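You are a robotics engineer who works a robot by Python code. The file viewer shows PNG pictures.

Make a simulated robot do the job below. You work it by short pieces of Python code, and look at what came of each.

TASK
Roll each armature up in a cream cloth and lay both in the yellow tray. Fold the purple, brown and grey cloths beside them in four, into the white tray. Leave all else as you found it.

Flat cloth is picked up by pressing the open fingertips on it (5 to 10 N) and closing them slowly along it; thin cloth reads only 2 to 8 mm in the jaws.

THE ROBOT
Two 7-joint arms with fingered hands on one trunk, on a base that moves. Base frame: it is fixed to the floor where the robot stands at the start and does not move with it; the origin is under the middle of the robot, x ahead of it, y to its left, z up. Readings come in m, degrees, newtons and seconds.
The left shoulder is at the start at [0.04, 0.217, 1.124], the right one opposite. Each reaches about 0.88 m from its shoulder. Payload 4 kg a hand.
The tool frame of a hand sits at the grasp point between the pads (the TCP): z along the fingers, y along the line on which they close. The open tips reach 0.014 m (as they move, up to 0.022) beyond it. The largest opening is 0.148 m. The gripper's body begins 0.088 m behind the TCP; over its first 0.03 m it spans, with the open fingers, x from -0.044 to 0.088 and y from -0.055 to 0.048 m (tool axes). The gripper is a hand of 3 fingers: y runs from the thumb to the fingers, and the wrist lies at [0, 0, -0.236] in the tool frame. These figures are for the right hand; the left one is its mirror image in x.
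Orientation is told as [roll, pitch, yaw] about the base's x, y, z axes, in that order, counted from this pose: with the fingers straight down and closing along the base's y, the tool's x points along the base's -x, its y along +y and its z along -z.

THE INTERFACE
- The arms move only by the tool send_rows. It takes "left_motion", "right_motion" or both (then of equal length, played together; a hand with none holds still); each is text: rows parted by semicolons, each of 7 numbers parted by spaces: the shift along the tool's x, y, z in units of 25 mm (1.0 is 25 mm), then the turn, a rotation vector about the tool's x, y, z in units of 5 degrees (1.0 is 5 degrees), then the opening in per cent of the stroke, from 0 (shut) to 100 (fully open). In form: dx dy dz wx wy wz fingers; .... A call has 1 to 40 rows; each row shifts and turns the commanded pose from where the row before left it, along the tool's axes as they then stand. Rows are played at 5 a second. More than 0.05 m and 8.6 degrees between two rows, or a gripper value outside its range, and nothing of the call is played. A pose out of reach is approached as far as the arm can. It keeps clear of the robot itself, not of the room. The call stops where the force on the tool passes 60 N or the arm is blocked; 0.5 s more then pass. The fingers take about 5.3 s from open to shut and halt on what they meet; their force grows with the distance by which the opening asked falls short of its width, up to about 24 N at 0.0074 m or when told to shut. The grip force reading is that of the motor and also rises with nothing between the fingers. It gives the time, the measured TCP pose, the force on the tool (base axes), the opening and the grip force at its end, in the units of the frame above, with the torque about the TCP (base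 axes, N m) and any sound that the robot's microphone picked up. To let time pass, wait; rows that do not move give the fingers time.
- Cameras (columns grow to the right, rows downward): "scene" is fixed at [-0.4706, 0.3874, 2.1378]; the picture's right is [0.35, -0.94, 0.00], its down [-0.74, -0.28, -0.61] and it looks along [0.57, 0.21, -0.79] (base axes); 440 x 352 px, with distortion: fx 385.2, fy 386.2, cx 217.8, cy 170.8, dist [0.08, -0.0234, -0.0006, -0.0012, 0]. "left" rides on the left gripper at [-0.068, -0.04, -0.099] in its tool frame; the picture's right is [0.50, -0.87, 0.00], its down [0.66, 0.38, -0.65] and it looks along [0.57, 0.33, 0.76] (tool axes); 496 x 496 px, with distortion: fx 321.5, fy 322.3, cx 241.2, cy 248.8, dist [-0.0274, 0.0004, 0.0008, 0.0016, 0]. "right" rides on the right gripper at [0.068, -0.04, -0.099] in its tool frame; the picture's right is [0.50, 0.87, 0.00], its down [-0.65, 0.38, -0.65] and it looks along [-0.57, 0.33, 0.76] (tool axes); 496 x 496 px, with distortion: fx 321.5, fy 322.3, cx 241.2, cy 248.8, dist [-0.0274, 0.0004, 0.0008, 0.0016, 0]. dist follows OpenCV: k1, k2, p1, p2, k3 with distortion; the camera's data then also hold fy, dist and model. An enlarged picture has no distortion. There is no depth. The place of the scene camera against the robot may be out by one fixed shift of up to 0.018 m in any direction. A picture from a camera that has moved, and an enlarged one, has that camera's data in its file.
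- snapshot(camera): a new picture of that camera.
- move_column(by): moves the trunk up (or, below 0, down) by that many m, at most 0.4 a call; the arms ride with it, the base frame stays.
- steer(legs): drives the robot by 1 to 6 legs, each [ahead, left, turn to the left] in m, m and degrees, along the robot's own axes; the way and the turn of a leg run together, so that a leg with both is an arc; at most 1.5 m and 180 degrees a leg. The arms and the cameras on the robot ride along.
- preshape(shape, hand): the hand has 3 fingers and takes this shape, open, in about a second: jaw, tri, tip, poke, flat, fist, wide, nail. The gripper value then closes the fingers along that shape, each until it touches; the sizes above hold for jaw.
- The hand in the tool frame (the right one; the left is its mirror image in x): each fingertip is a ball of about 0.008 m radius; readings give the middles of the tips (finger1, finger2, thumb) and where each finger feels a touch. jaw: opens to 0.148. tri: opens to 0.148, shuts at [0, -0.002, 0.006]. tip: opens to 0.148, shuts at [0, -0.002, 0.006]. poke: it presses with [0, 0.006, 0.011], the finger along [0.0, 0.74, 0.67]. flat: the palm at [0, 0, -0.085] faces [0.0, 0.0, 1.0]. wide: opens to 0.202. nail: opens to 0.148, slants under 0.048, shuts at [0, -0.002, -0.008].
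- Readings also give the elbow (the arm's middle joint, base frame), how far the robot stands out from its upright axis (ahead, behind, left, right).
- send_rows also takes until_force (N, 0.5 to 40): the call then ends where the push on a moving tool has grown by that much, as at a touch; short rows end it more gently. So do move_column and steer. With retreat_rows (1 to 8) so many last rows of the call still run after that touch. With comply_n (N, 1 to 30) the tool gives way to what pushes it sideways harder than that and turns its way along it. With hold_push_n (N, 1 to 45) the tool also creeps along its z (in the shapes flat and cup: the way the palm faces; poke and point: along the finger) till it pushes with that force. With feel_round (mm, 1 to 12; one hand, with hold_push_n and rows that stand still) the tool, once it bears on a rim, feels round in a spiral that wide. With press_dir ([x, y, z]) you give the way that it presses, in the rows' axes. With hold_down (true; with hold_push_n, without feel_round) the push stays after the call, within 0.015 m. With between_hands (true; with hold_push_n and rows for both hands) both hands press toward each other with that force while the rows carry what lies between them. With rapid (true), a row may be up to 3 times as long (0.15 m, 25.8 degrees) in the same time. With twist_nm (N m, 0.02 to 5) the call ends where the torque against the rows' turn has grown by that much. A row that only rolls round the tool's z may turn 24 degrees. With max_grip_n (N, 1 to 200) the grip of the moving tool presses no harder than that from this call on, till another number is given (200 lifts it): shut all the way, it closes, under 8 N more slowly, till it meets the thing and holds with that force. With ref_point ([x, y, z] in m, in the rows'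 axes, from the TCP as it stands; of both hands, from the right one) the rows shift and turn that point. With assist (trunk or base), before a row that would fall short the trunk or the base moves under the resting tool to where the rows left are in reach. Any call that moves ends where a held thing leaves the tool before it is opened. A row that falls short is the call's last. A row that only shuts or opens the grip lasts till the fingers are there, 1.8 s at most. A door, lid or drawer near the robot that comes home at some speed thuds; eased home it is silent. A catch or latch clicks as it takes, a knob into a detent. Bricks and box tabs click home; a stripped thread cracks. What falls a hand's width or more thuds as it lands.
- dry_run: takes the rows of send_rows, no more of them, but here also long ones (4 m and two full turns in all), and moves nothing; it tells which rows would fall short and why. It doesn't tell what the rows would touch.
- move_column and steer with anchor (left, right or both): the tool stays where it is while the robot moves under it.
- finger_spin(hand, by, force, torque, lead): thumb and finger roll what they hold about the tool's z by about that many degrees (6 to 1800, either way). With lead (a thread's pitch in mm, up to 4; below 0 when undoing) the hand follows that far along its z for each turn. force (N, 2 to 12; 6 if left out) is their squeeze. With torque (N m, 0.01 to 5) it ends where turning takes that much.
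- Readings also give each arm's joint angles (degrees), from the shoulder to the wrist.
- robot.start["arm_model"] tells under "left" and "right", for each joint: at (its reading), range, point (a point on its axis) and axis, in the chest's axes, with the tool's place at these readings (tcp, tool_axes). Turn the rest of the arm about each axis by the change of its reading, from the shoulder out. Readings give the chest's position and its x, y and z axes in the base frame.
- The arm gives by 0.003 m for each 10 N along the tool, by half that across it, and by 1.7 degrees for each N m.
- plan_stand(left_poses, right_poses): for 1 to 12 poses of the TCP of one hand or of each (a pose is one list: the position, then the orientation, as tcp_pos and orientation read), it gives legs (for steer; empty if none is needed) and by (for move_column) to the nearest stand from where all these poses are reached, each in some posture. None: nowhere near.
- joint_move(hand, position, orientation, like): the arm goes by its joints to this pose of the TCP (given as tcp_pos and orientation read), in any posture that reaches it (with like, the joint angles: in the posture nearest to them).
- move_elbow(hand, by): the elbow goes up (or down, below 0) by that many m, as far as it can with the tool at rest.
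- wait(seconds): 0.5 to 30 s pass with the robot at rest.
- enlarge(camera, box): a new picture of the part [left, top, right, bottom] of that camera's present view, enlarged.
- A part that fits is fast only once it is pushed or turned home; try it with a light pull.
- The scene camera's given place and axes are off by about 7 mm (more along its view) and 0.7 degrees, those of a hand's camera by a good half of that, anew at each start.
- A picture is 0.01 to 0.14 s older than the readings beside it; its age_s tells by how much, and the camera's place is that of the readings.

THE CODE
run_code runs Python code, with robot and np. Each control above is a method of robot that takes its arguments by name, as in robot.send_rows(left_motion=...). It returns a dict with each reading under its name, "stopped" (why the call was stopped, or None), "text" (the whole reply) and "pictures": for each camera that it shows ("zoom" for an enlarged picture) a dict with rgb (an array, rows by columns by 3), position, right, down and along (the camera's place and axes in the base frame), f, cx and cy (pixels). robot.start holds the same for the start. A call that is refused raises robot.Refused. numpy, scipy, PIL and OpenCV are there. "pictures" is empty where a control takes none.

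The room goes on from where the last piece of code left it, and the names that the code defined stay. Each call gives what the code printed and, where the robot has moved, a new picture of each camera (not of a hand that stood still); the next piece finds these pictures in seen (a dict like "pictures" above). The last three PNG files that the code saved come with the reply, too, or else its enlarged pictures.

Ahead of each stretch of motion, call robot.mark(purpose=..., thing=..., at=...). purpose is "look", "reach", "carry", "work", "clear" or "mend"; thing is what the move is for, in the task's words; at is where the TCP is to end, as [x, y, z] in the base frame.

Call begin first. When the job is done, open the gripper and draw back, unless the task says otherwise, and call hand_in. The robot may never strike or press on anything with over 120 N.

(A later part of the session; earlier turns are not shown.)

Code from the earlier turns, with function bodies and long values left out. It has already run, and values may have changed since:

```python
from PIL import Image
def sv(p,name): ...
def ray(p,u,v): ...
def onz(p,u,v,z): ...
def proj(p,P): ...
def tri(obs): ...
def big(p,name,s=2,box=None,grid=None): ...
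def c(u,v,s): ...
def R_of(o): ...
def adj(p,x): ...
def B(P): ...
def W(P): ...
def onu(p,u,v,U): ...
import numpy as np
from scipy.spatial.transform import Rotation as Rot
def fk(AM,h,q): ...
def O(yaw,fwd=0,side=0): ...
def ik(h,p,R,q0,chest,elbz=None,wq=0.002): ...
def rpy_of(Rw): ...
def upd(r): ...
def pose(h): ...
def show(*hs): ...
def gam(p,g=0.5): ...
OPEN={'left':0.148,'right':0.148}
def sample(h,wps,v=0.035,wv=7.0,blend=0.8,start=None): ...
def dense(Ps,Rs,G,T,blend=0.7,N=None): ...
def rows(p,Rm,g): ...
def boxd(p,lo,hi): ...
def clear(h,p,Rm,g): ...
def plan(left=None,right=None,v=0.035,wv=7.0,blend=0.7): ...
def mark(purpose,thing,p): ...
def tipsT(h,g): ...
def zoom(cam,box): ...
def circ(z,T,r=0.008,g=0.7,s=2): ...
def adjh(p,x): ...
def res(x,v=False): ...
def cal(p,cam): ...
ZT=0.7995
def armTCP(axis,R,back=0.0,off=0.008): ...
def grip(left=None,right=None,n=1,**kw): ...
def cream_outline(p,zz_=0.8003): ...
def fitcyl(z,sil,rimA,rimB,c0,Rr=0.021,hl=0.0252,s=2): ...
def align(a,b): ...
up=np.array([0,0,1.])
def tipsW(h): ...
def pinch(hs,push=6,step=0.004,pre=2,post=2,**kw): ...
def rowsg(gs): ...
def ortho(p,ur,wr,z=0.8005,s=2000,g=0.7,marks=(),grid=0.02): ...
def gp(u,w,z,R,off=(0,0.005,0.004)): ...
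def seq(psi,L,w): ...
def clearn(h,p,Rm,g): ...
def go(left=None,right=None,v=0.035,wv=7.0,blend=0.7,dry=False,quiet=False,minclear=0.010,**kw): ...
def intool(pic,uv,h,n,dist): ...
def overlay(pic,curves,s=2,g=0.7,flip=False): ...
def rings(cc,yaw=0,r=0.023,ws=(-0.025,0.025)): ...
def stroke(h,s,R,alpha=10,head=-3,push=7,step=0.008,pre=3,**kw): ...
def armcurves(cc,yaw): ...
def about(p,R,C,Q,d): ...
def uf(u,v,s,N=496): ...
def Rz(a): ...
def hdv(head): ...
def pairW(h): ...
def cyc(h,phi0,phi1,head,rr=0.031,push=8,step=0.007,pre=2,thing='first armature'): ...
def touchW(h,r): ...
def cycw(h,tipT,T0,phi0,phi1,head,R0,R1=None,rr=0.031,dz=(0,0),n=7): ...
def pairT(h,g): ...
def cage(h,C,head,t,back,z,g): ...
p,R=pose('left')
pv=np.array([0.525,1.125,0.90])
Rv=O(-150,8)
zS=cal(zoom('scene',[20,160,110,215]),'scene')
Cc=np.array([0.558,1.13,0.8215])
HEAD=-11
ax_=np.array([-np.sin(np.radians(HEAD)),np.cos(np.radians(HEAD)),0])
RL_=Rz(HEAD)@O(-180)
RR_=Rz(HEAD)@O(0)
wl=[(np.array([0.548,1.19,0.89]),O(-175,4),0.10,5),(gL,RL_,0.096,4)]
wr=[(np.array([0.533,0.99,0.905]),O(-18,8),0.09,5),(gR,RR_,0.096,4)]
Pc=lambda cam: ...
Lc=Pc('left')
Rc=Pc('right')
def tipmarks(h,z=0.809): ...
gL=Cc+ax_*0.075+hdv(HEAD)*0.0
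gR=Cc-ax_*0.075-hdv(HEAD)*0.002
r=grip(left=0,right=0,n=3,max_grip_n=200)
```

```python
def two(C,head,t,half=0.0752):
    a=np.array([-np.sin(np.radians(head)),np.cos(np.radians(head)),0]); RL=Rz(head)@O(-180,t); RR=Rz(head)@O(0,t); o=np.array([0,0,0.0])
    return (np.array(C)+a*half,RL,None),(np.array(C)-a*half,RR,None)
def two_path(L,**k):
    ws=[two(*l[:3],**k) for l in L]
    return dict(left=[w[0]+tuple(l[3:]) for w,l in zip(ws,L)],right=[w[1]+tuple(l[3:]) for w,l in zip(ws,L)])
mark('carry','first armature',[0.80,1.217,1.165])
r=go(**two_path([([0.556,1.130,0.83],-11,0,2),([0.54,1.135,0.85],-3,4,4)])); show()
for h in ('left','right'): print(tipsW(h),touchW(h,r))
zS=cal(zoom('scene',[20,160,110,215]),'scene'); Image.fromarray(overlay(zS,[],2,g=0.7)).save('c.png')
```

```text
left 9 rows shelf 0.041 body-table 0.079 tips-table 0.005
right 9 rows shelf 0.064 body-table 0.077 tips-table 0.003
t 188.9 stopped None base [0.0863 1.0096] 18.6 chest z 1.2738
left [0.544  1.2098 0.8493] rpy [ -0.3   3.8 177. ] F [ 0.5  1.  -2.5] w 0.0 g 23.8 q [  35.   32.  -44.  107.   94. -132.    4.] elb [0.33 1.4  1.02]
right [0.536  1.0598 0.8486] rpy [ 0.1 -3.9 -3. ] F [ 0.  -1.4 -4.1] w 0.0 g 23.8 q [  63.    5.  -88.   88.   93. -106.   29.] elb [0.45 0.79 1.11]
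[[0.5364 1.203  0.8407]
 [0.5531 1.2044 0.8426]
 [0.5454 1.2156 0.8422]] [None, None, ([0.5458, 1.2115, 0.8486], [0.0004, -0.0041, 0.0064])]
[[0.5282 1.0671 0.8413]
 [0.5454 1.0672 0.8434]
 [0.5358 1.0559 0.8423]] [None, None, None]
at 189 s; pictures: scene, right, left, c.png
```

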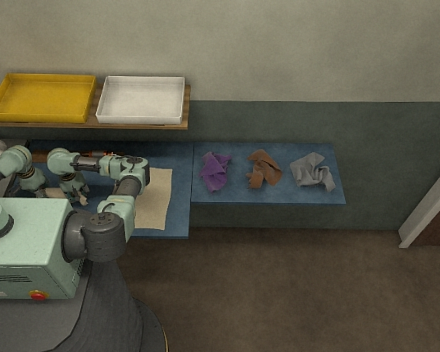

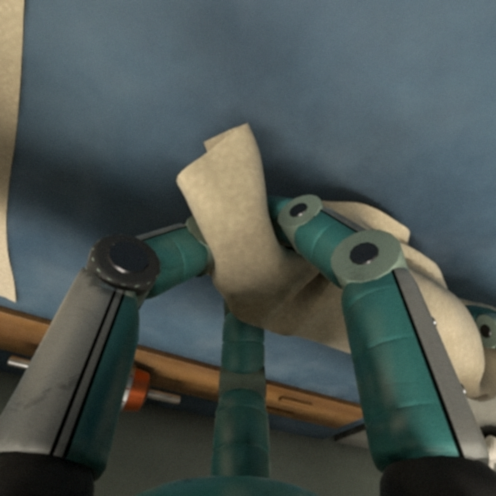

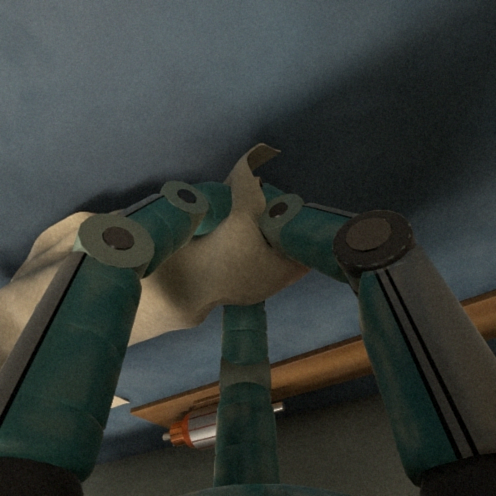

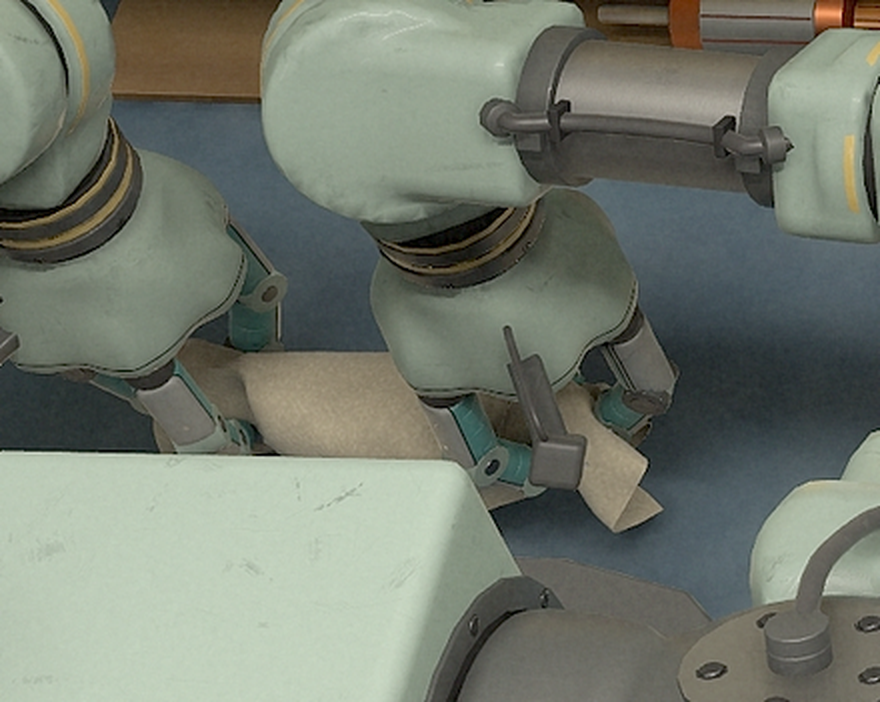

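```python
def two(C,head,t,side=0,half=0.0752):
    a=np.array([-np.sin(np.radians(head)),np.cos(np.radians(head)),0]); RL=Rz(head)@O(-180,t,-side*0.3); RR=Rz(head)@O(0,t,side)
    return (np.array(C)+a*half,RL,None),(np.array(C)-a*half,RR,None)
def two_path(L,**k):
    ws=[two(*l[:4],**k) for l in L]
    return dict(left=[w[0]+tuple(l[4:]) for w,l in zip(ws,L)],right=[w[1]+tuple(l[4:]) for w,l in zip(ws,L)])
PTH=[([0.535,1.135,0.95],0,8,0,5),([0.55,1.135,1.20],0,14,3,9),([0.60,1.135,1.245],0,17,5,3),([0.775,1.135,1.228],0,21,8,7),([0.78,1.135,1.185],0,20,8,3)]
D=go(**two_path(PTH),dry=True)
```

```text
left 30 rows shelf 0.055 body-table 0.110 tips-table 0.035
right 30 rows shelf 0.050 body-table 0.109 tips-table 0.035
every row is in reach
left fingertips at the last pose, as now bent (base frame): [[0.333, 1.391, 1.176], [0.347, 1.399, 1.182], [0.336, 1.406, 1.179]]
right fingertips at the last pose, as now bent (base frame): [[0.376, 1.264, 1.178], [0.392, 1.269, 1.185], [0.389, 1.255, 1.179]]
at 189 s; pictures: scene
```

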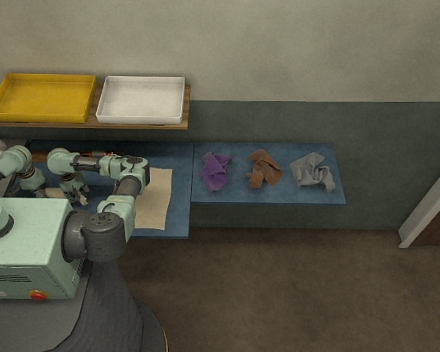

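```python
r=go(**two_path(PTH[:4]+[([0.78,1.135,1.20],0,20,8,2)])); show()
for h in ('left','right'): print(tipsW(h),touchW(h,r))
zS=cal(zoom('scene',[0,55,110,135]),'scene'); Image.fromarray(overlay(zS,[],2,g=0.8)).save('c.png')
```

```text
left 29 rows shelf 0.066 body-table 0.110 tips-table 0.035
right 29 rows shelf 0.065 body-table 0.109 tips-table 0.035
t 196.0 stopped None base [0.0863 1.0096] 18.6 chest z 1.2744
left [0.7789 1.2103 1.2002] rpy [   2.7   20.3 -179. ] F [ 1.4  2.6 -2.3] w 0.0 g 23.8 q [  89.   23.  -53.   64.  108. -130.  -10.] elb [0.48 1.34 1.29]
right [0.7827 1.0604 1.2013] rpy [  8.3 -20.   -2.9] F [-0.4 -2.3 -3.5] w 0.0 g 24.4 q [  98.  -10.  -64.   34.  100. -109.  -14.] elb [0.47 0.88 1.34]
[[0.7752 1.2023 1.1909]
 [0.7898 1.2052 1.1967]
 [0.7819 1.2158 1.1934]] [None, None, ([0.7792, 1.2126, 1.1995], [-0.0027, -0.0032, 0.0061])]
[[0.7768 1.0685 1.193 ]
 [0.7927 1.0686 1.1999]
 [0.7845 1.0574 1.1948]] [None, None, None]
at 196 s; pictures: scene, right, left, c.png
```

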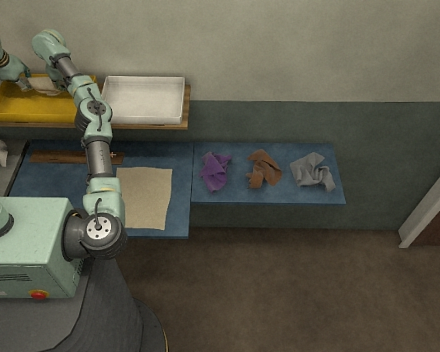

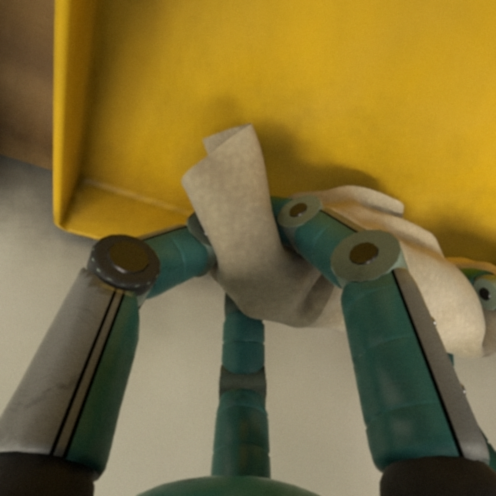

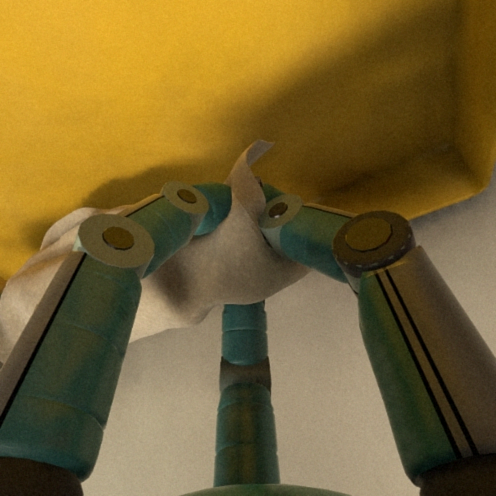

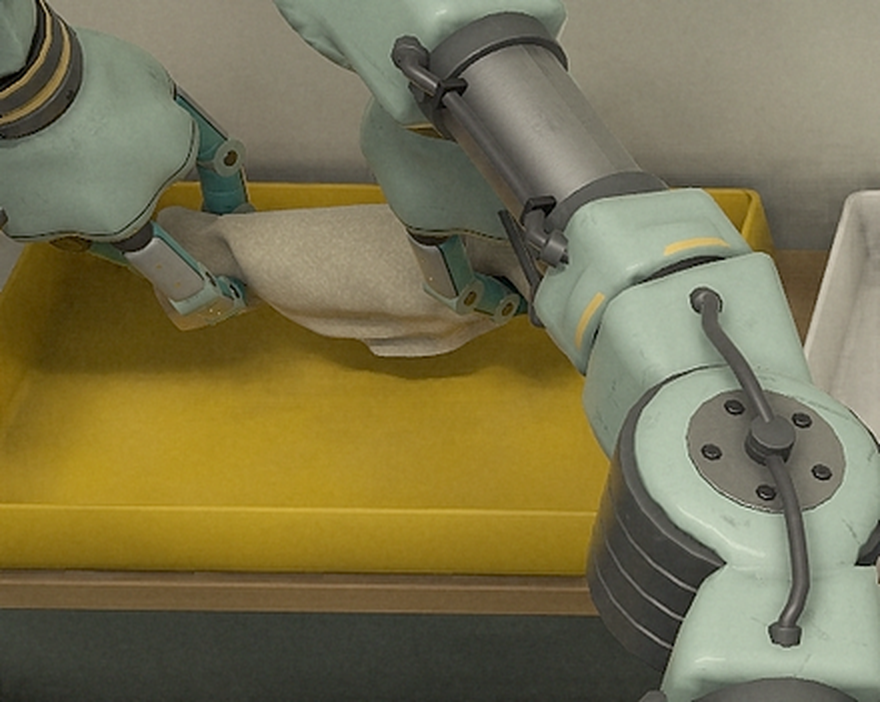

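```python
Lc=cal(seen['left'],'left'); Rc=cal(seen['right'],'right')
print(B(onz(Rc,54,226,1.182)),B(onz(Rc,80,181,1.143)),B(onz(Lc,492,186,1.182)),B(onz(Lc,462,150,1.143)))
r=go(**two_path([([0.788,1.137,1.175],0,15,6,3)]),blend=0.4)
r=go(**two_path([([0.788,1.137,1.157],0,14,6,5)]),blend=0,until_force=3); show()
for h in ('left','right'): print(tipsW(h),touchW(h,r))
```

```text
[0.8522 0.9872 1.182 ] [0.8642 0.9899 1.143 ] [0.8516 1.3097 1.182 ] [0.872  1.3152 1.143 ]
left 5 rows shelf 0.048 body-table 0.432 tips-table 0.360
right 5 rows shelf 0.047 body-table 0.431 tips-table 0.360
left 5 rows shelf 0.031 body-table 0.414 tips-table 0.342
right 5 rows shelf 0.030 body-table 0.413 tips-table 0.342
t 198.6 stopped None base [0.0863 1.0096] 18.6 chest z 1.2725
left [0.7862 1.2118 1.1741] rpy [   2.    15.7 -179.4] F [ 0.8 -0.4 -1.8] w 0.0 g 23.3 q [  89.   19.  -53.   55.  107. -130.  -15.] elb [0.48 1.32 1.28]
right [0.7851 1.0615 1.1828] rpy [  7.1 -17.   -1.8] F [-0.2  0.5 -4. ] w 0.0 g 23.5 q [ 101.  -17.  -68.   13.  104. -104.  -27.] elb [0.46 0.92 1.35]
[[0.7803 1.2048 1.1646]
 [0.7967 1.2067 1.1696]
 [0.7887 1.2173 1.1671]] [None, None, ([0.7861, 1.2122, 1.1734], [-0.0026, -0.0051, 0.0063])]
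[[0.7787 1.0694 1.1747]
 [0.7949 1.0697 1.1807]
 [0.7865 1.0583 1.1762]] [None, None, None]
at 199 s; pictures: scene, right, left
```

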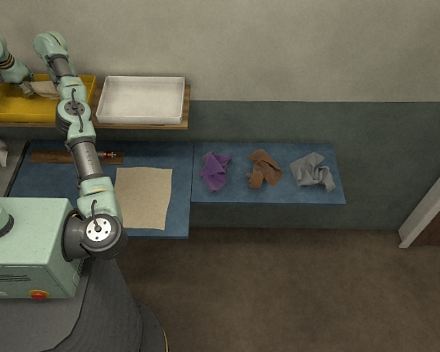

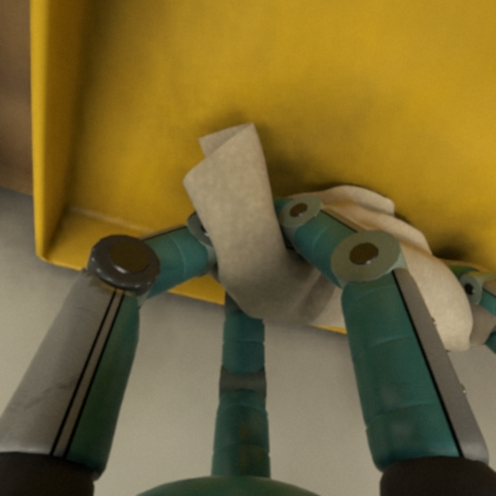

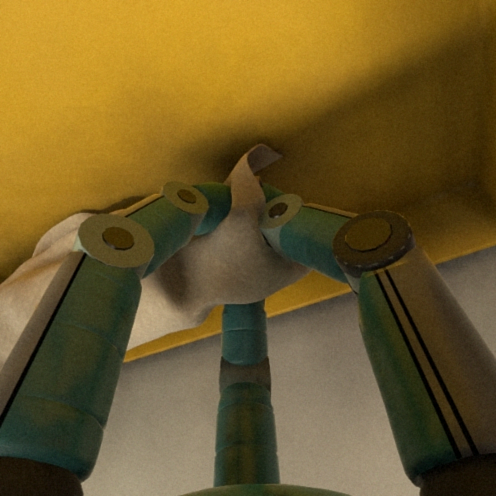

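```python
print(r['text'][-900:])
P_,e=tri([(Rc,80,181),(cal(seen['right'],'right'),66,210)]); print(B(P_),e)
```

```text
ation: [7.1, -17.0, 17.5]
right_wrist_force: [-0.3, 0.4, -4.0]
right_ft_torque: [0.0, -0.07, 0.03]
right_grip_width: 0.0
right_gripper_force: 23.5
right_shape: jaw
right_fingertips: [[0.0087, 0.0069, 0.0067], [-0.0086, 0.0079, 0.0058], [0.0004, -0.0039, 0.0063]]
right_joint angles: [101.2, -17.4, -68.5, 12.8, 104.4, -103.7, -27.4]
right_elbow: [0.126, 1.023, 1.35]
right hand out of reach, approached as far as the arm can: row 2 (row 2: the arm is stretched; short by 0.007 m and 1.0 degrees)
left joints allow a turn about the tool's z of: [150.0, -200.0]
right joints allow a turn about the tool's z of: [200.0, -150.0]
trunk travel left (down, up): [-0.443, 0.062]
robot x, y, heading: [-0.2522, 0.9814, 18.6]
stands out: [0.74, 0.28, 0.4, 0.28]
chest position: [-0.2447, 0.9849, 1.2725]
chest axes: [[0.9476, 0.3194, -0.0065], [-0.3194, 0.9476, -0.0017], [0.0056, 0.0037, 1.0]]
stops so far: 1
[0.8461 0.9922 1.155 ] [np.float64(0.00010629373794440893), np.float64(0.00010629373794435713)]
at 199 s; pictures: none, as the robot has not moved
```

```python
r=go(**two_path([([0.782,1.136,1.172],0,18,9,3),([0.782,1.136,1.155],0,18,9,5)]),blend=0,until_force=3); show()
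for h in ('left','right'): print(tipsW(h),touchW(h,r))
```

```text
left 8 rows shelf 0.026 body-table 0.410 tips-table 0.340
right 8 rows shelf 0.023 body-table 0.407 tips-table 0.340
STOPPED stopped in row 8 (right hand): the force on the tool changed by as much as was asked; the commanded pose now lies on the row's line, as far along as the tool got
t 200.9 stopped stopped in row 8 (right hand): the force on the tool changed by as much as was asked; the commanded pose now lies on the row's line, as far along as the tool got base [0.0863 1.0095] 18.6 chest z 1.2726
left [0.7817 1.2111 1.1596] rpy [   2.7   17.5 -179.2] F [ 0.5 -1.  -0.9] w 0.0 g 24.3 q [  86.   22.  -53.   62.  105. -128.  -13.] elb [0.48 1.33 1.27]
right [0.7792 1.0595 1.1587] rpy [  9.6 -17.9  -3.1] F [-0.9  0.3 -2.1] w 0.0 g 24.1 q [  95.   -7.  -69.   38.  104. -105.  -13.] elb [0.48 0.86 1.31]
[[0.7771 1.2031 1.1509]
 [0.7916 1.2057 1.156 ]
 [0.7845 1.2166 1.1527]] [None, None, None]
[[0.773  1.0678 1.1508]
 [0.7892 1.0677 1.1572]
 [0.7807 1.0566 1.152 ]] [None, None, None]
at 201 s; pictures: scene, right, left
```

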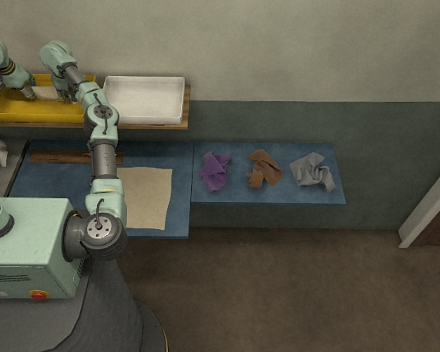

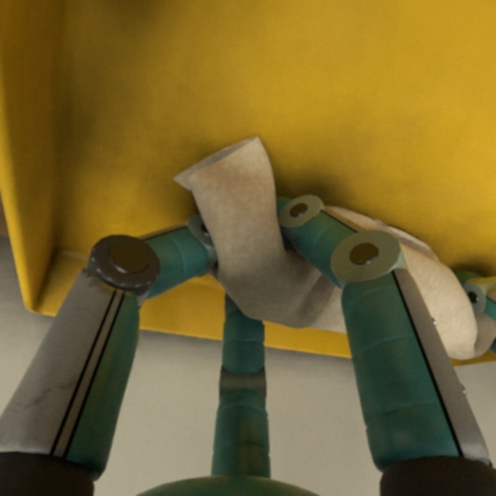

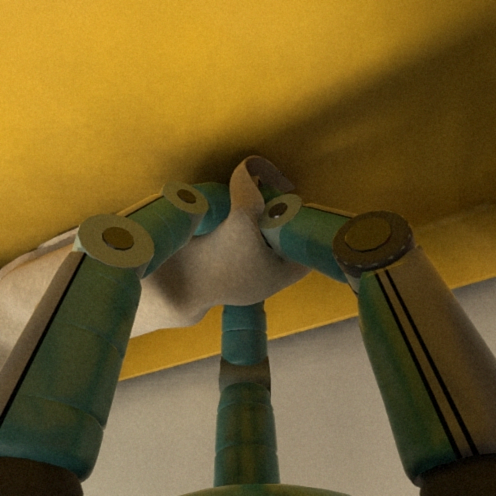

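```python
pl,Rl=pose('left'); pr,Rr=pose('right')
wl=[(pl+up*0.007,Rl,0.052,10),(pl+[-0.004,0.010,0.03],Rl,0.058,3),(pl+[-0.02,0.012,0.085],Rl,0.06,3)]
wr=[(pr+up*0.006,Rr,0.052,10),(pr+[-0.004,-0.008,0.03],Rr,0.058,3),(pr+[-0.025,-0.012,0.085],Rr,0.06,3)]
mark('clear','first armature',wl[-1][0])
r=go(left=wl,right=wr,blend=0.4); show()
zS=cal(zoom('scene',[0,55,110,135]),'scene'); Image.fromarray(overlay(zS,[],2,g=0.8)).save('c.png')
```

```text
left 18 rows shelf 0.031 body-table 0.415 tips-table 0.344
right 18 rows shelf 0.026 body-table 0.410 tips-table 0.344
t 207.6 stopped None base [0.0863 1.0096] 18.6 chest z 1.2727
left [0.7609 1.2235 1.2443] rpy [   2.7   17.6 -179.2] F [1.2 0.2 0. ] w 0.0591 g 0.0 q [  96.   23.  -56.   60.  119. -137.   -7.] elb [0.47 1.34 1.32]
right [0.7517 1.0464 1.2435] rpy [  9.5 -17.9  -3.1] F [-0.5 -0.3 -0.6] w 0.0595 g 0.0 q [ 102.   -4.  -66.   44.  113. -117.   -3.] elb [0.48 0.84 1.36]
at 208 s; pictures: scene, right, left, c.png
```

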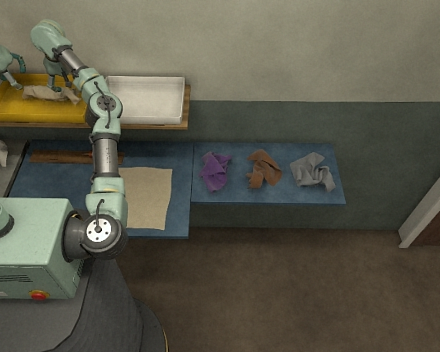

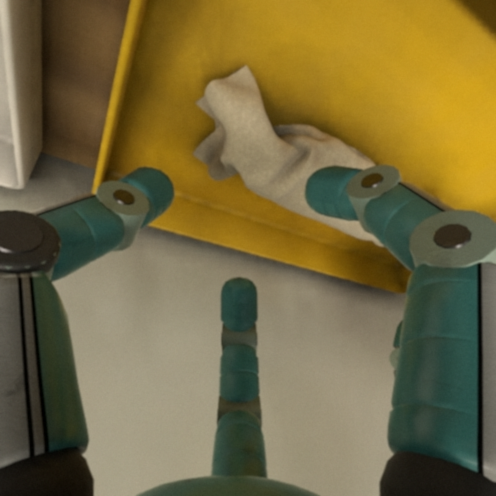

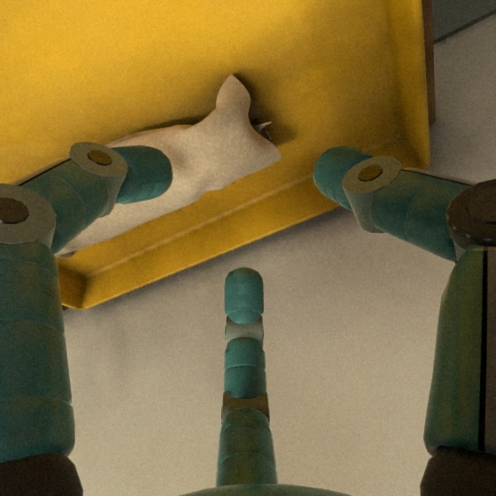

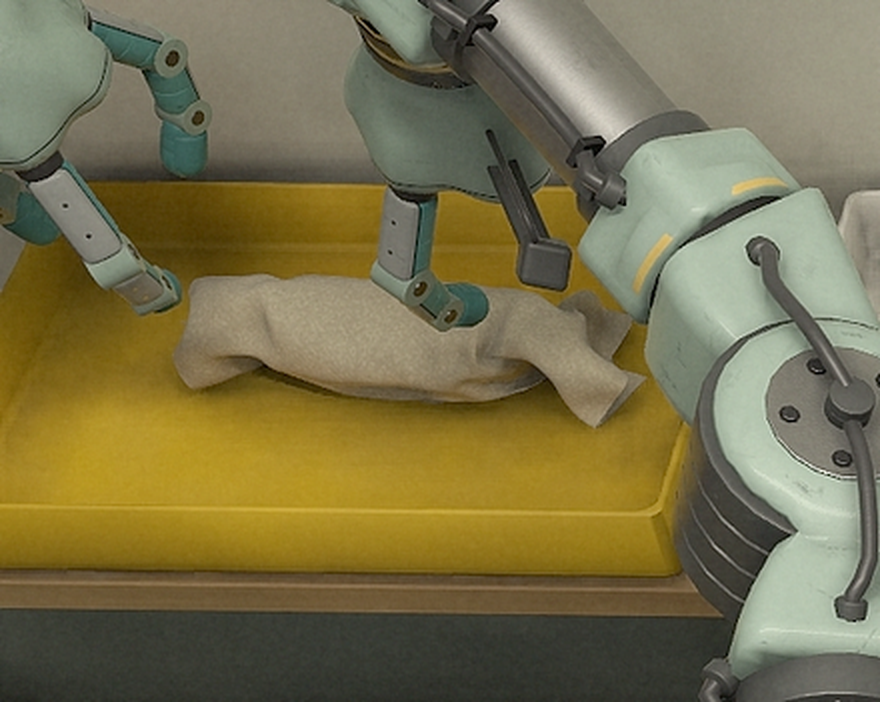

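```python
A2=np.array([0.767,1.0345,0.8262])
Rp=O(-30,45); pp=armTCP(A2,Rp,0.055,0.013)
wl=[(np.array([0.56,1.225,1.24]),O(-170,15),0.066,5),(np.array([0.50,1.22,1.15]),O(-160,10),0.066,3),(np.array([0.47,1.21,1.0]),O(-150,5),0.066,5),(np.array([0.47,1.21,0.98]),O(-150,5),0.066,3),(np.array([0.47,1.21,0.98]),O(-150,5),0.066,4)]
wr=[(np.array([0.57,1.04,1.24]),O(-10,18,4),0.07,5),(np.array([0.535,1.036,1.15]),O(-20,20),0.076,3),(np.array([0.55,1.035,0.98]),O(-30,28),0.076,5),(np.array([0.61,1.035,0.91]),O(-30,38),0.076,3),(pp,Rp,0.076,4)]
mark('reach','second armature',pp)
r=go(left=wl,right=wr); show()
Rc=Pc('right'); Image.fromarray(overlay(Rc,rings(A2,0,0.021),2,flip=True)).save('a.png')
zS=cal(zoom('scene',[0,55,110,135]),'scene'); Image.fromarray(overlay(zS,[],2,g=0.8)).save('c.png')
```

```text
left 23 rows shelf 0.115 body-table 0.240 tips-table 0.165
right 23 rows shelf 0.082 body-table 0.058 tips-table 0.032
t 213.4 stopped None base [0.0863 1.0096] 18.6 chest z 1.2725
left [0.472  1.2103 0.9773] rpy [   2.8    4.6 -149.9] F [ 0.3 -0.3  0.6] w 0.0652 g 0.0 q [  73.   50.  -82.  133.  111. -114.   60.] elb [0.38 1.48 1.2 ]
right [0.7145 1.0348 0.8605] rpy [ 26.2 -37.6 -39.1] F [ 0.   0.  -1.9] w 0.0758 g 0.0 q [  70.    4. -106.   77.   47.  -80.   60.] elb [0.46 0.79 1.14]
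at 213 s; pictures: scene, right, left, a.png, c.png
```

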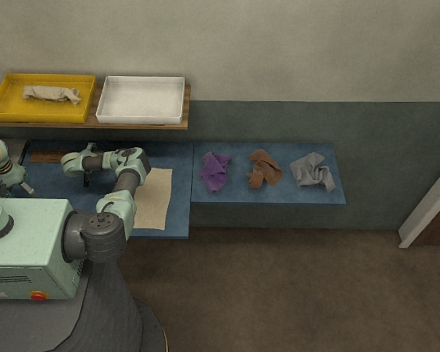

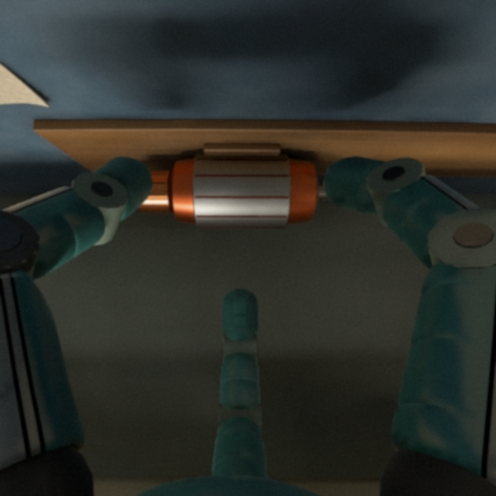

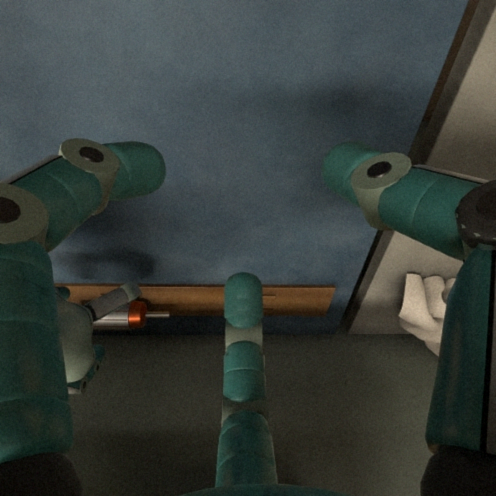

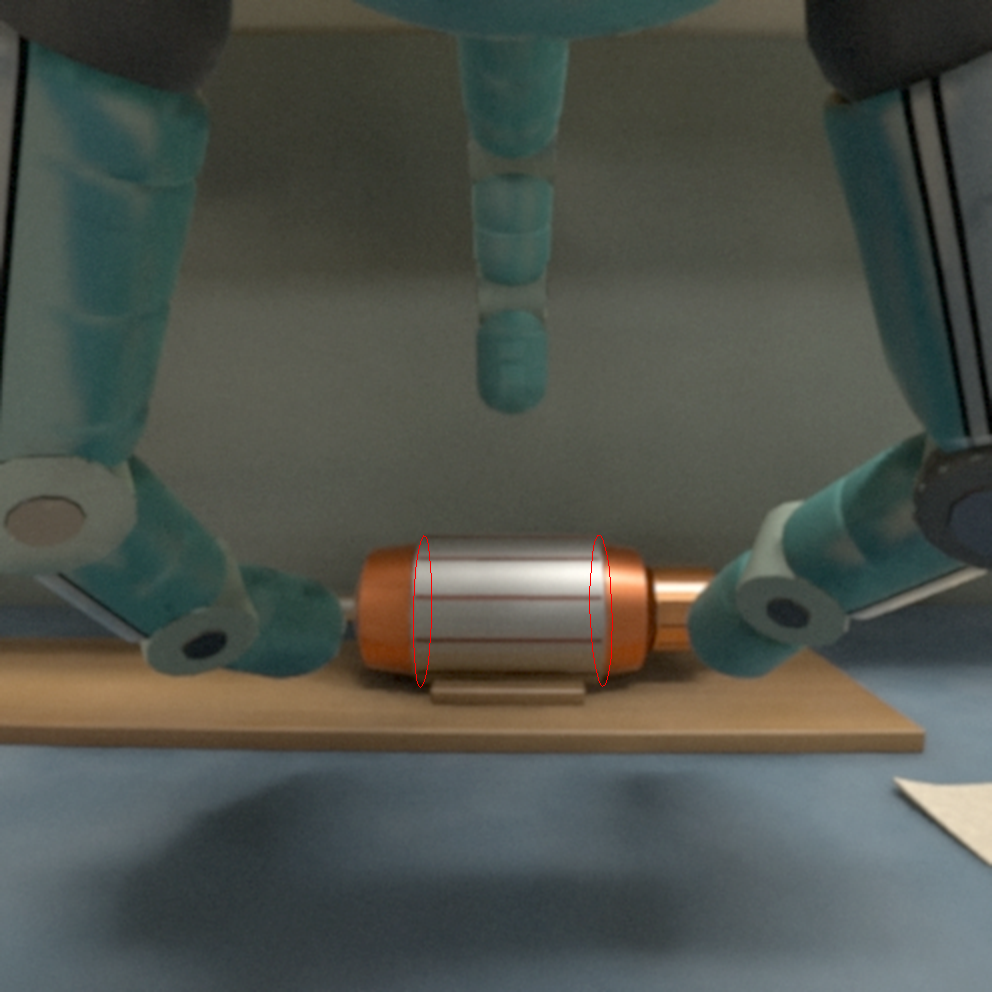

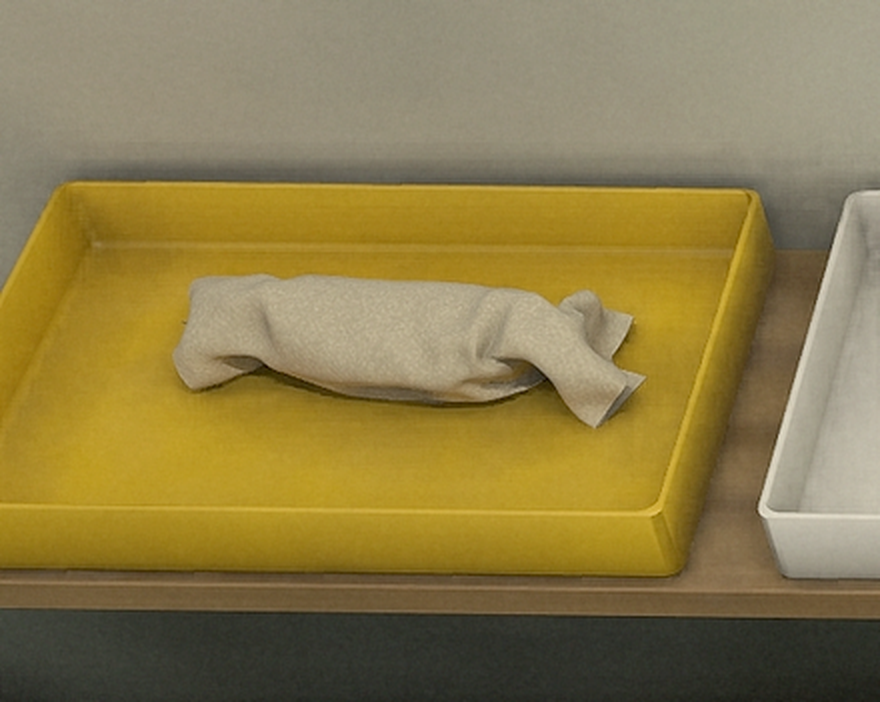

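```python
A2=np.array([0.767,1.035,0.8265])
Rg=O(-30,19); pg=armTCP(A2,Rg,-0.001); Rm_=O(-30,33); pm=armTCP(A2,Rm_,0.021,0.010)
mark('reach','second armature',pg)
r=go(right=[(pm,Rm_,0.076,3),(pg,Rg,0.076,4)]); show('right')
r=grip(right=0,n=2,max_grip_n=18); show('right'); print(tipsW('right'),touchW('right',r))
```

```text
right 10 rows shelf 0.018 body-table 0.059 tips-table 0.008
t 215.8 stopped None base [0.0863 1.0095] 18.6 chest z 1.2719
right [0.7599 1.0362 0.8288] rpy [  9.7 -16.4 -31.4] F [-0.6 -0.4  3.2] w 0.076 g 0.1 q [ 69. -14. -95.  20.  87. -66.  -1.] elb [0.45 0.91 1.15]
t 217.8 stopped None base [0.0863 1.0096] 18.6 chest z 1.2719
right [0.7601 1.036  0.8267] rpy [  9.8 -16.6 -31.6] F [-1.7 -0.9 -0.2] w 0.0528 g 18.2 q [ 69. -14. -95.  20.  87. -66.  -0.] elb [0.45 0.91 1.15]
[[0.7461 1.0641 0.8169]
 [0.7928 1.036  0.8332]
 [0.7458 1.0081 0.8165]] [([0.7495, 1.0612, 0.8176], [0.0035, -0.0029, 0.0008]), ([0.7879, 1.0362, 0.8307], [-0.0049, 0.0002, -0.0026]), ([0.7493, 1.01, 0.8183], [0.0035, 0.0019, 0.0018])]
at 218 s; pictures: scene, right
```

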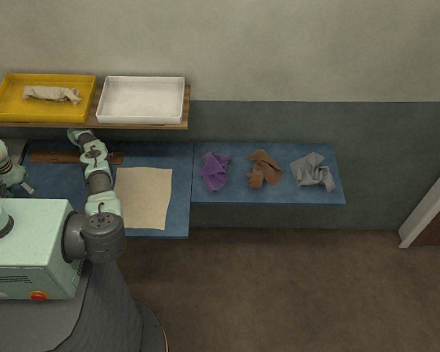

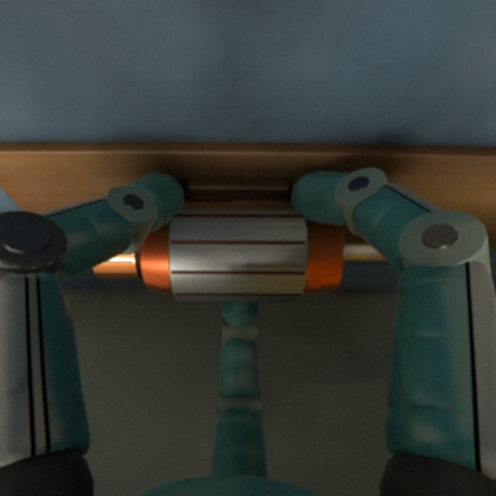

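```python
p,R=pose('right')
def held(C,t,head=0):
    Q=Rz(head)@Rot.from_euler('y',-(t-19),degrees=True).as_matrix(); return (np.array(C)+Q@(p-A2),Q@R,None)
T2=np.array([0.531,0.834,0.8205])
wr=[(*held(A2+[0,0,0.014],27),3),(*held([0.70,1.01,0.852],28),3),(*held([0.57,0.87,0.85],16,-1),7),(*held(T2+up*0.008,12,-1),3)]
mark('carry','second armature',wr[-1][0])
r=go(right=wr); show('right'); print(tipsW('right'),touchW('right',r))
zR=cal(zoom('right',[90,130,390,430]),'right'); Image.fromarray(overlay(zR,rings(T2+up*0.008,1,0.021),2,flip=False)).save('a.png')
```

```text
right 19 rows shelf 0.018 body-table 0.078 tips-table 0.012
t 222.9 stopped None base [0.0863 1.0096] 18.6 chest z 1.2728
right [0.5224 0.8333 0.8302] rpy [  6.1 -10.6 -31.4] F [-0.3 -0.3 -6.5] w 0.0522 g 18.0 q [  76.   37. -114.  114.   73.  -78.   53.] elb [0.42 0.59 1.19]
[[0.5075 0.8615 0.8222]
 [0.5557 0.832  0.8323]
 [0.5066 0.8056 0.8218]] [([0.5118, 0.8579, 0.8229], [0.0043, -0.0036, 0.0007]), ([0.5515, 0.8323, 0.8318], [-0.0042, 0.0003, -0.0005]), ([0.5105, 0.8072, 0.8228], [0.0039, 0.0017, 0.001])]
at 223 s; pictures: scene, right, a.png
```

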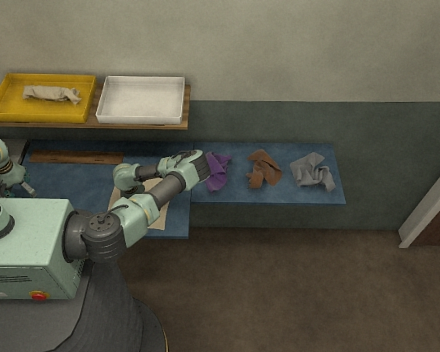

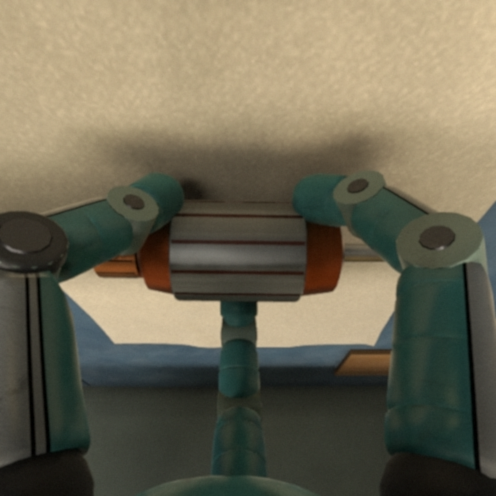

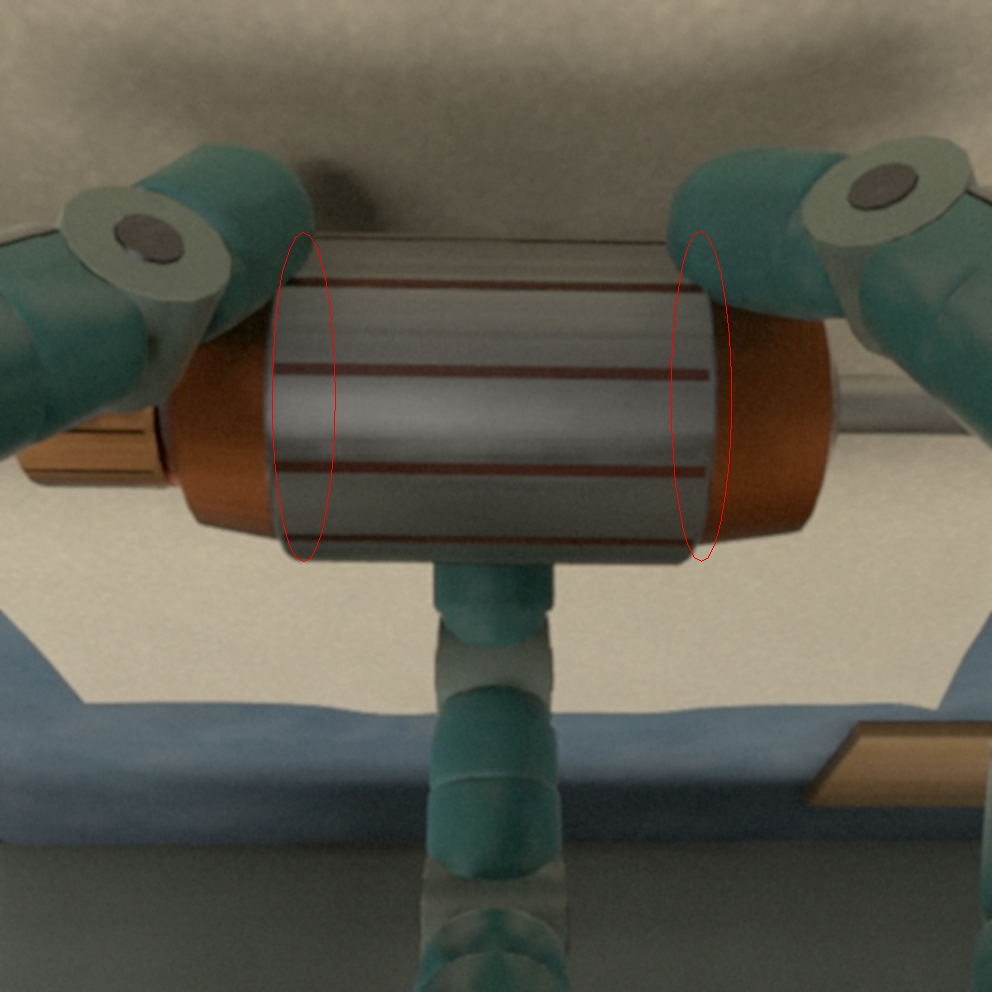

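```python
p,R=pose('right')
r=go(right=[(p-up*0.013,R,0,5)],blend=0,until_force=4); show('right')
p,R=pose('right'); OPEN['right']=0.047
mark('clear','second armature',p+up*0.05)
r=go(right=[(p-up*0.001,R,0.052,1),(p,R,0.062,2),(p+up*0.002,R,0.074,3),(p+up*0.003,R,0.074,1)],blend=0,max_grip_n=200)
pL=np.array([0.4425,0.935,ZT+0.0152]); pR=np.array([0.436,0.7425,ZT+0.0152])
mark('reach','cream cloth',pR)
wr=[(p-R[:,2]*0.05,R,0.074,3),(pR+[0.02,0.01,0.05],O(-42,3),0.066,4),(pR+up*0.014,O(-45),0.066,4)]
wl=[(np.array([0.46,1.13,0.95]),O(-146,3),0.066,3),(pL+[0.003,0.05,0.06],O(-138),0.066,4),(pL+up*0.014,O(-135),0.066,4)]
r=go(left=wl,right=wr); show()
Lc=Pc('left'); Rc=Pc('right')
a=ortho(Lc,(0.38,0.56),(0.84,1.0),s=3200,marks=tipsW('left')); b=ortho(Rc,(0.38,0.56),(0.68,0.84),s=3200,marks=tipsW('right'))
Image.fromarray(np.hstack([a,b])).save('a.png')
```

```text
right 5 rows shelf 0.127 body-table 0.075 tips-table 0.003
STOPPED stopped in row 5 (right hand): the force on the tool changed by as much as was asked; the commanded pose now lies on the row's line, as far along as the tool got
t 224.4 stopped stopped in row 5 (right hand): the force on the tool changed by as much as was asked; the commanded pose now lies on the row's line, as far along as the tool got base [0.0863 1.0095] 18.6 chest z 1.2728
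right [0.5227 0.8335 0.8226] rpy [  6.1 -10.6 -31.4] F [-0.6 -0.6 -4.6] w 0.0522 g 17.8 q [  75.   37. -114.  113.   72.  -77.   52.] elb [0.42 0.59 1.18]
right 7 rows shelf 0.129 body-table 0.079 tips-table 0.005
left 14 rows shelf 0.130 body-table 0.089 tips-table 0.015
right 14 rows shelf 0.126 body-table 0.084 tips-table 0.008
t 230.9 stopped None base [0.0863 1.0095] 18.6 chest z 1.2736
left [0.4424 0.9361 0.828 ] rpy [   0.     0.3 -135.3] F [-0.3  0.1  0.8] w 0.0652 g 0.0 q [  59.    4.  -93.   98.   93. -109.   86.] elb [0.44 1.22 1.08]
right [0.4355 0.743  0.8287] rpy [  0.4   0.1 -45.1] F [ 0.3 -0.2  0.1] w 0.0652 g 0.0 q [  76.   53. -116.  122.   81.  -75.   53.] elb [0.35 0.51 1.2 ]
at 231 s; pictures: scene, right, left, a.png
```

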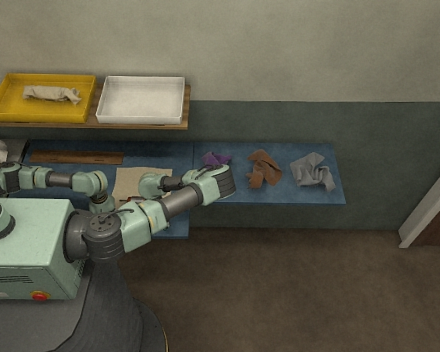

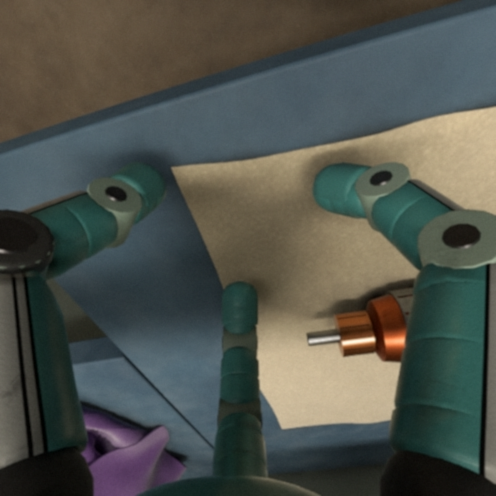

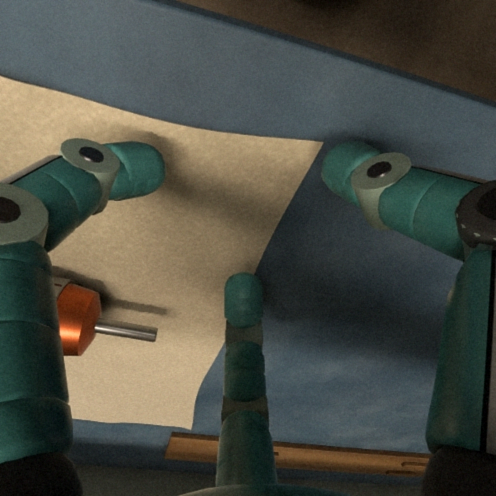

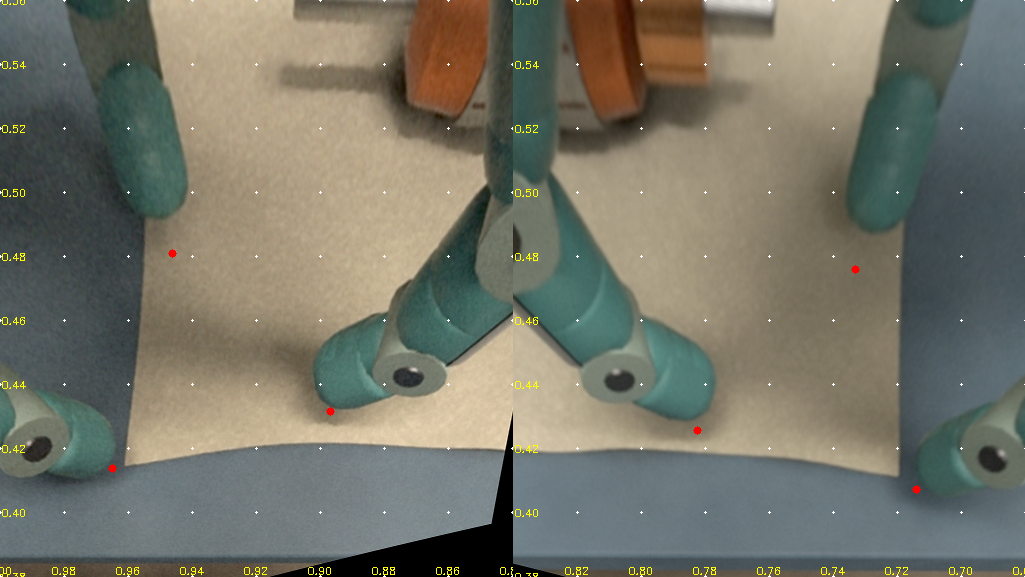

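```python
sL=B(onz(Lc,157,335,0.8205)); sR=B(onz(Rc,307,339,0.8205)); print(sL,sR)
pL=np.array([0.4415,0.9355,ZT+0.0150]); pR=np.array([0.4365,0.7405,ZT+0.0148])
mark('reach','cream cloth',pR)
r=go(left=[(pL,O(-135),None,2)],right=[(pR,O(-45),None,2)],blend=0.3)
mark('work','cream cloth',pR)
r=upd(robot.send_rows(left_motion=rowsg([0.066]*2+[0]*2),right_motion=rowsg([0.066]*2+[0]*2),hold_push_n=8,max_grip_n=200)); OPEN['left']=OPEN['right']=0
print(r['stopped']); show()
```

```text
[0.5314 0.9101 0.8205] [0.525  0.7594 0.8205]
left 3 rows shelf 0.155 body-table 0.075 tips-table 0.001
right 3 rows shelf 0.162 body-table 0.075 tips-table 0.001
None
t 236.2 stopped None base [0.0864 1.0095] 18.6 chest z 1.2735
left [0.4421 0.9359 0.8147] rpy [   0.    -0.2 -134.9] F [ 0.8 -0.5  3.7] w 0.0055 g 23.8 q [  57.    4.  -92.   97.   91. -108.   84.] elb [0.43 1.22 1.07]
right [0.4376 0.74   0.8144] rpy [ -0.1   0.  -45.2] F [1.1 0.6 4.8] w 0.0065 g 24.0 q [  74.   52. -116.  119.   80.  -74.   52.] elb [0.35 0.52 1.19]
at 236 s; pictures: scene, right, left
```

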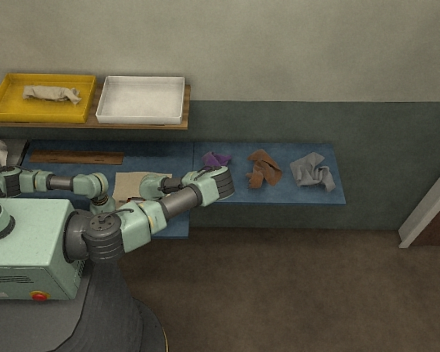

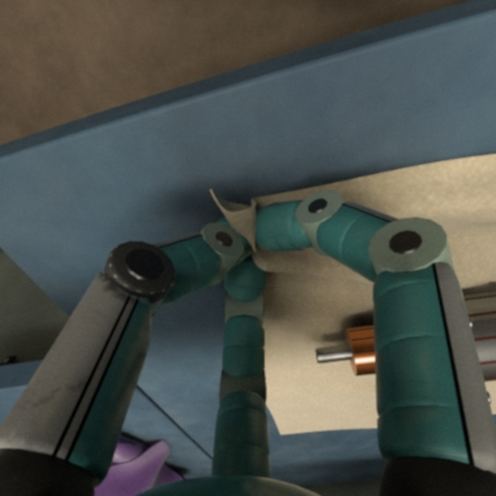

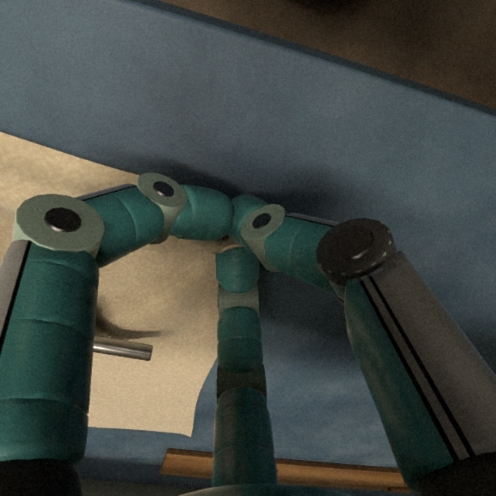

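```python
L_=[(0.452,0.835,0),(0.487,0.860,-2),(0.523,0.866,-4),(0.551,0.853,-5),(0.561,0.828,-6)]
wL=[0.928,0.925,0.924,0.923,0.921]; wR=[0.746,0.745,0.744,0.745,0.747]
wl=[(gp(u+0.003,w,z,O(-135,t)),O(-135,t),0) for (u,z,t),w in zip(L_,wL)]
wr=[(gp(u-0.003,w,z,O(-45,t)),O(-45,t),0) for (u,z,t),w in zip(L_,wR)]
mark('work','cream cloth',wr[-1][0])
r=go(left=wl,right=wr,v=0.012); show()
```

```text
left 16 rows shelf 0.024 body-table 0.075 tips-table 0.001
right 16 rows shelf 0.029 body-table 0.075 tips-table 0.001
t 240.0 stopped None base [0.0863 1.0096] 18.6 chest z 1.2734
left [0.5608 0.9249 0.8302] rpy [  -4.2   -4.1 -134.7] F [-0.9 -0.3  0.5] w 0.0049 g 24.0 q [  62.   -3.  -83.   64.  100. -105.   56.] elb [0.45 1.17 1.11]
right [0.5542 0.7442 0.8295] rpy [ -4.3   4.3 -45. ] F [-0.4 -0.1 -0.2] w 0.0059 g 24.5 q [  78.   41. -111.   91.  106.  -77.   28.] elb [0.41 0.57 1.2 ]
at 240 s; pictures: scene, right, left
```

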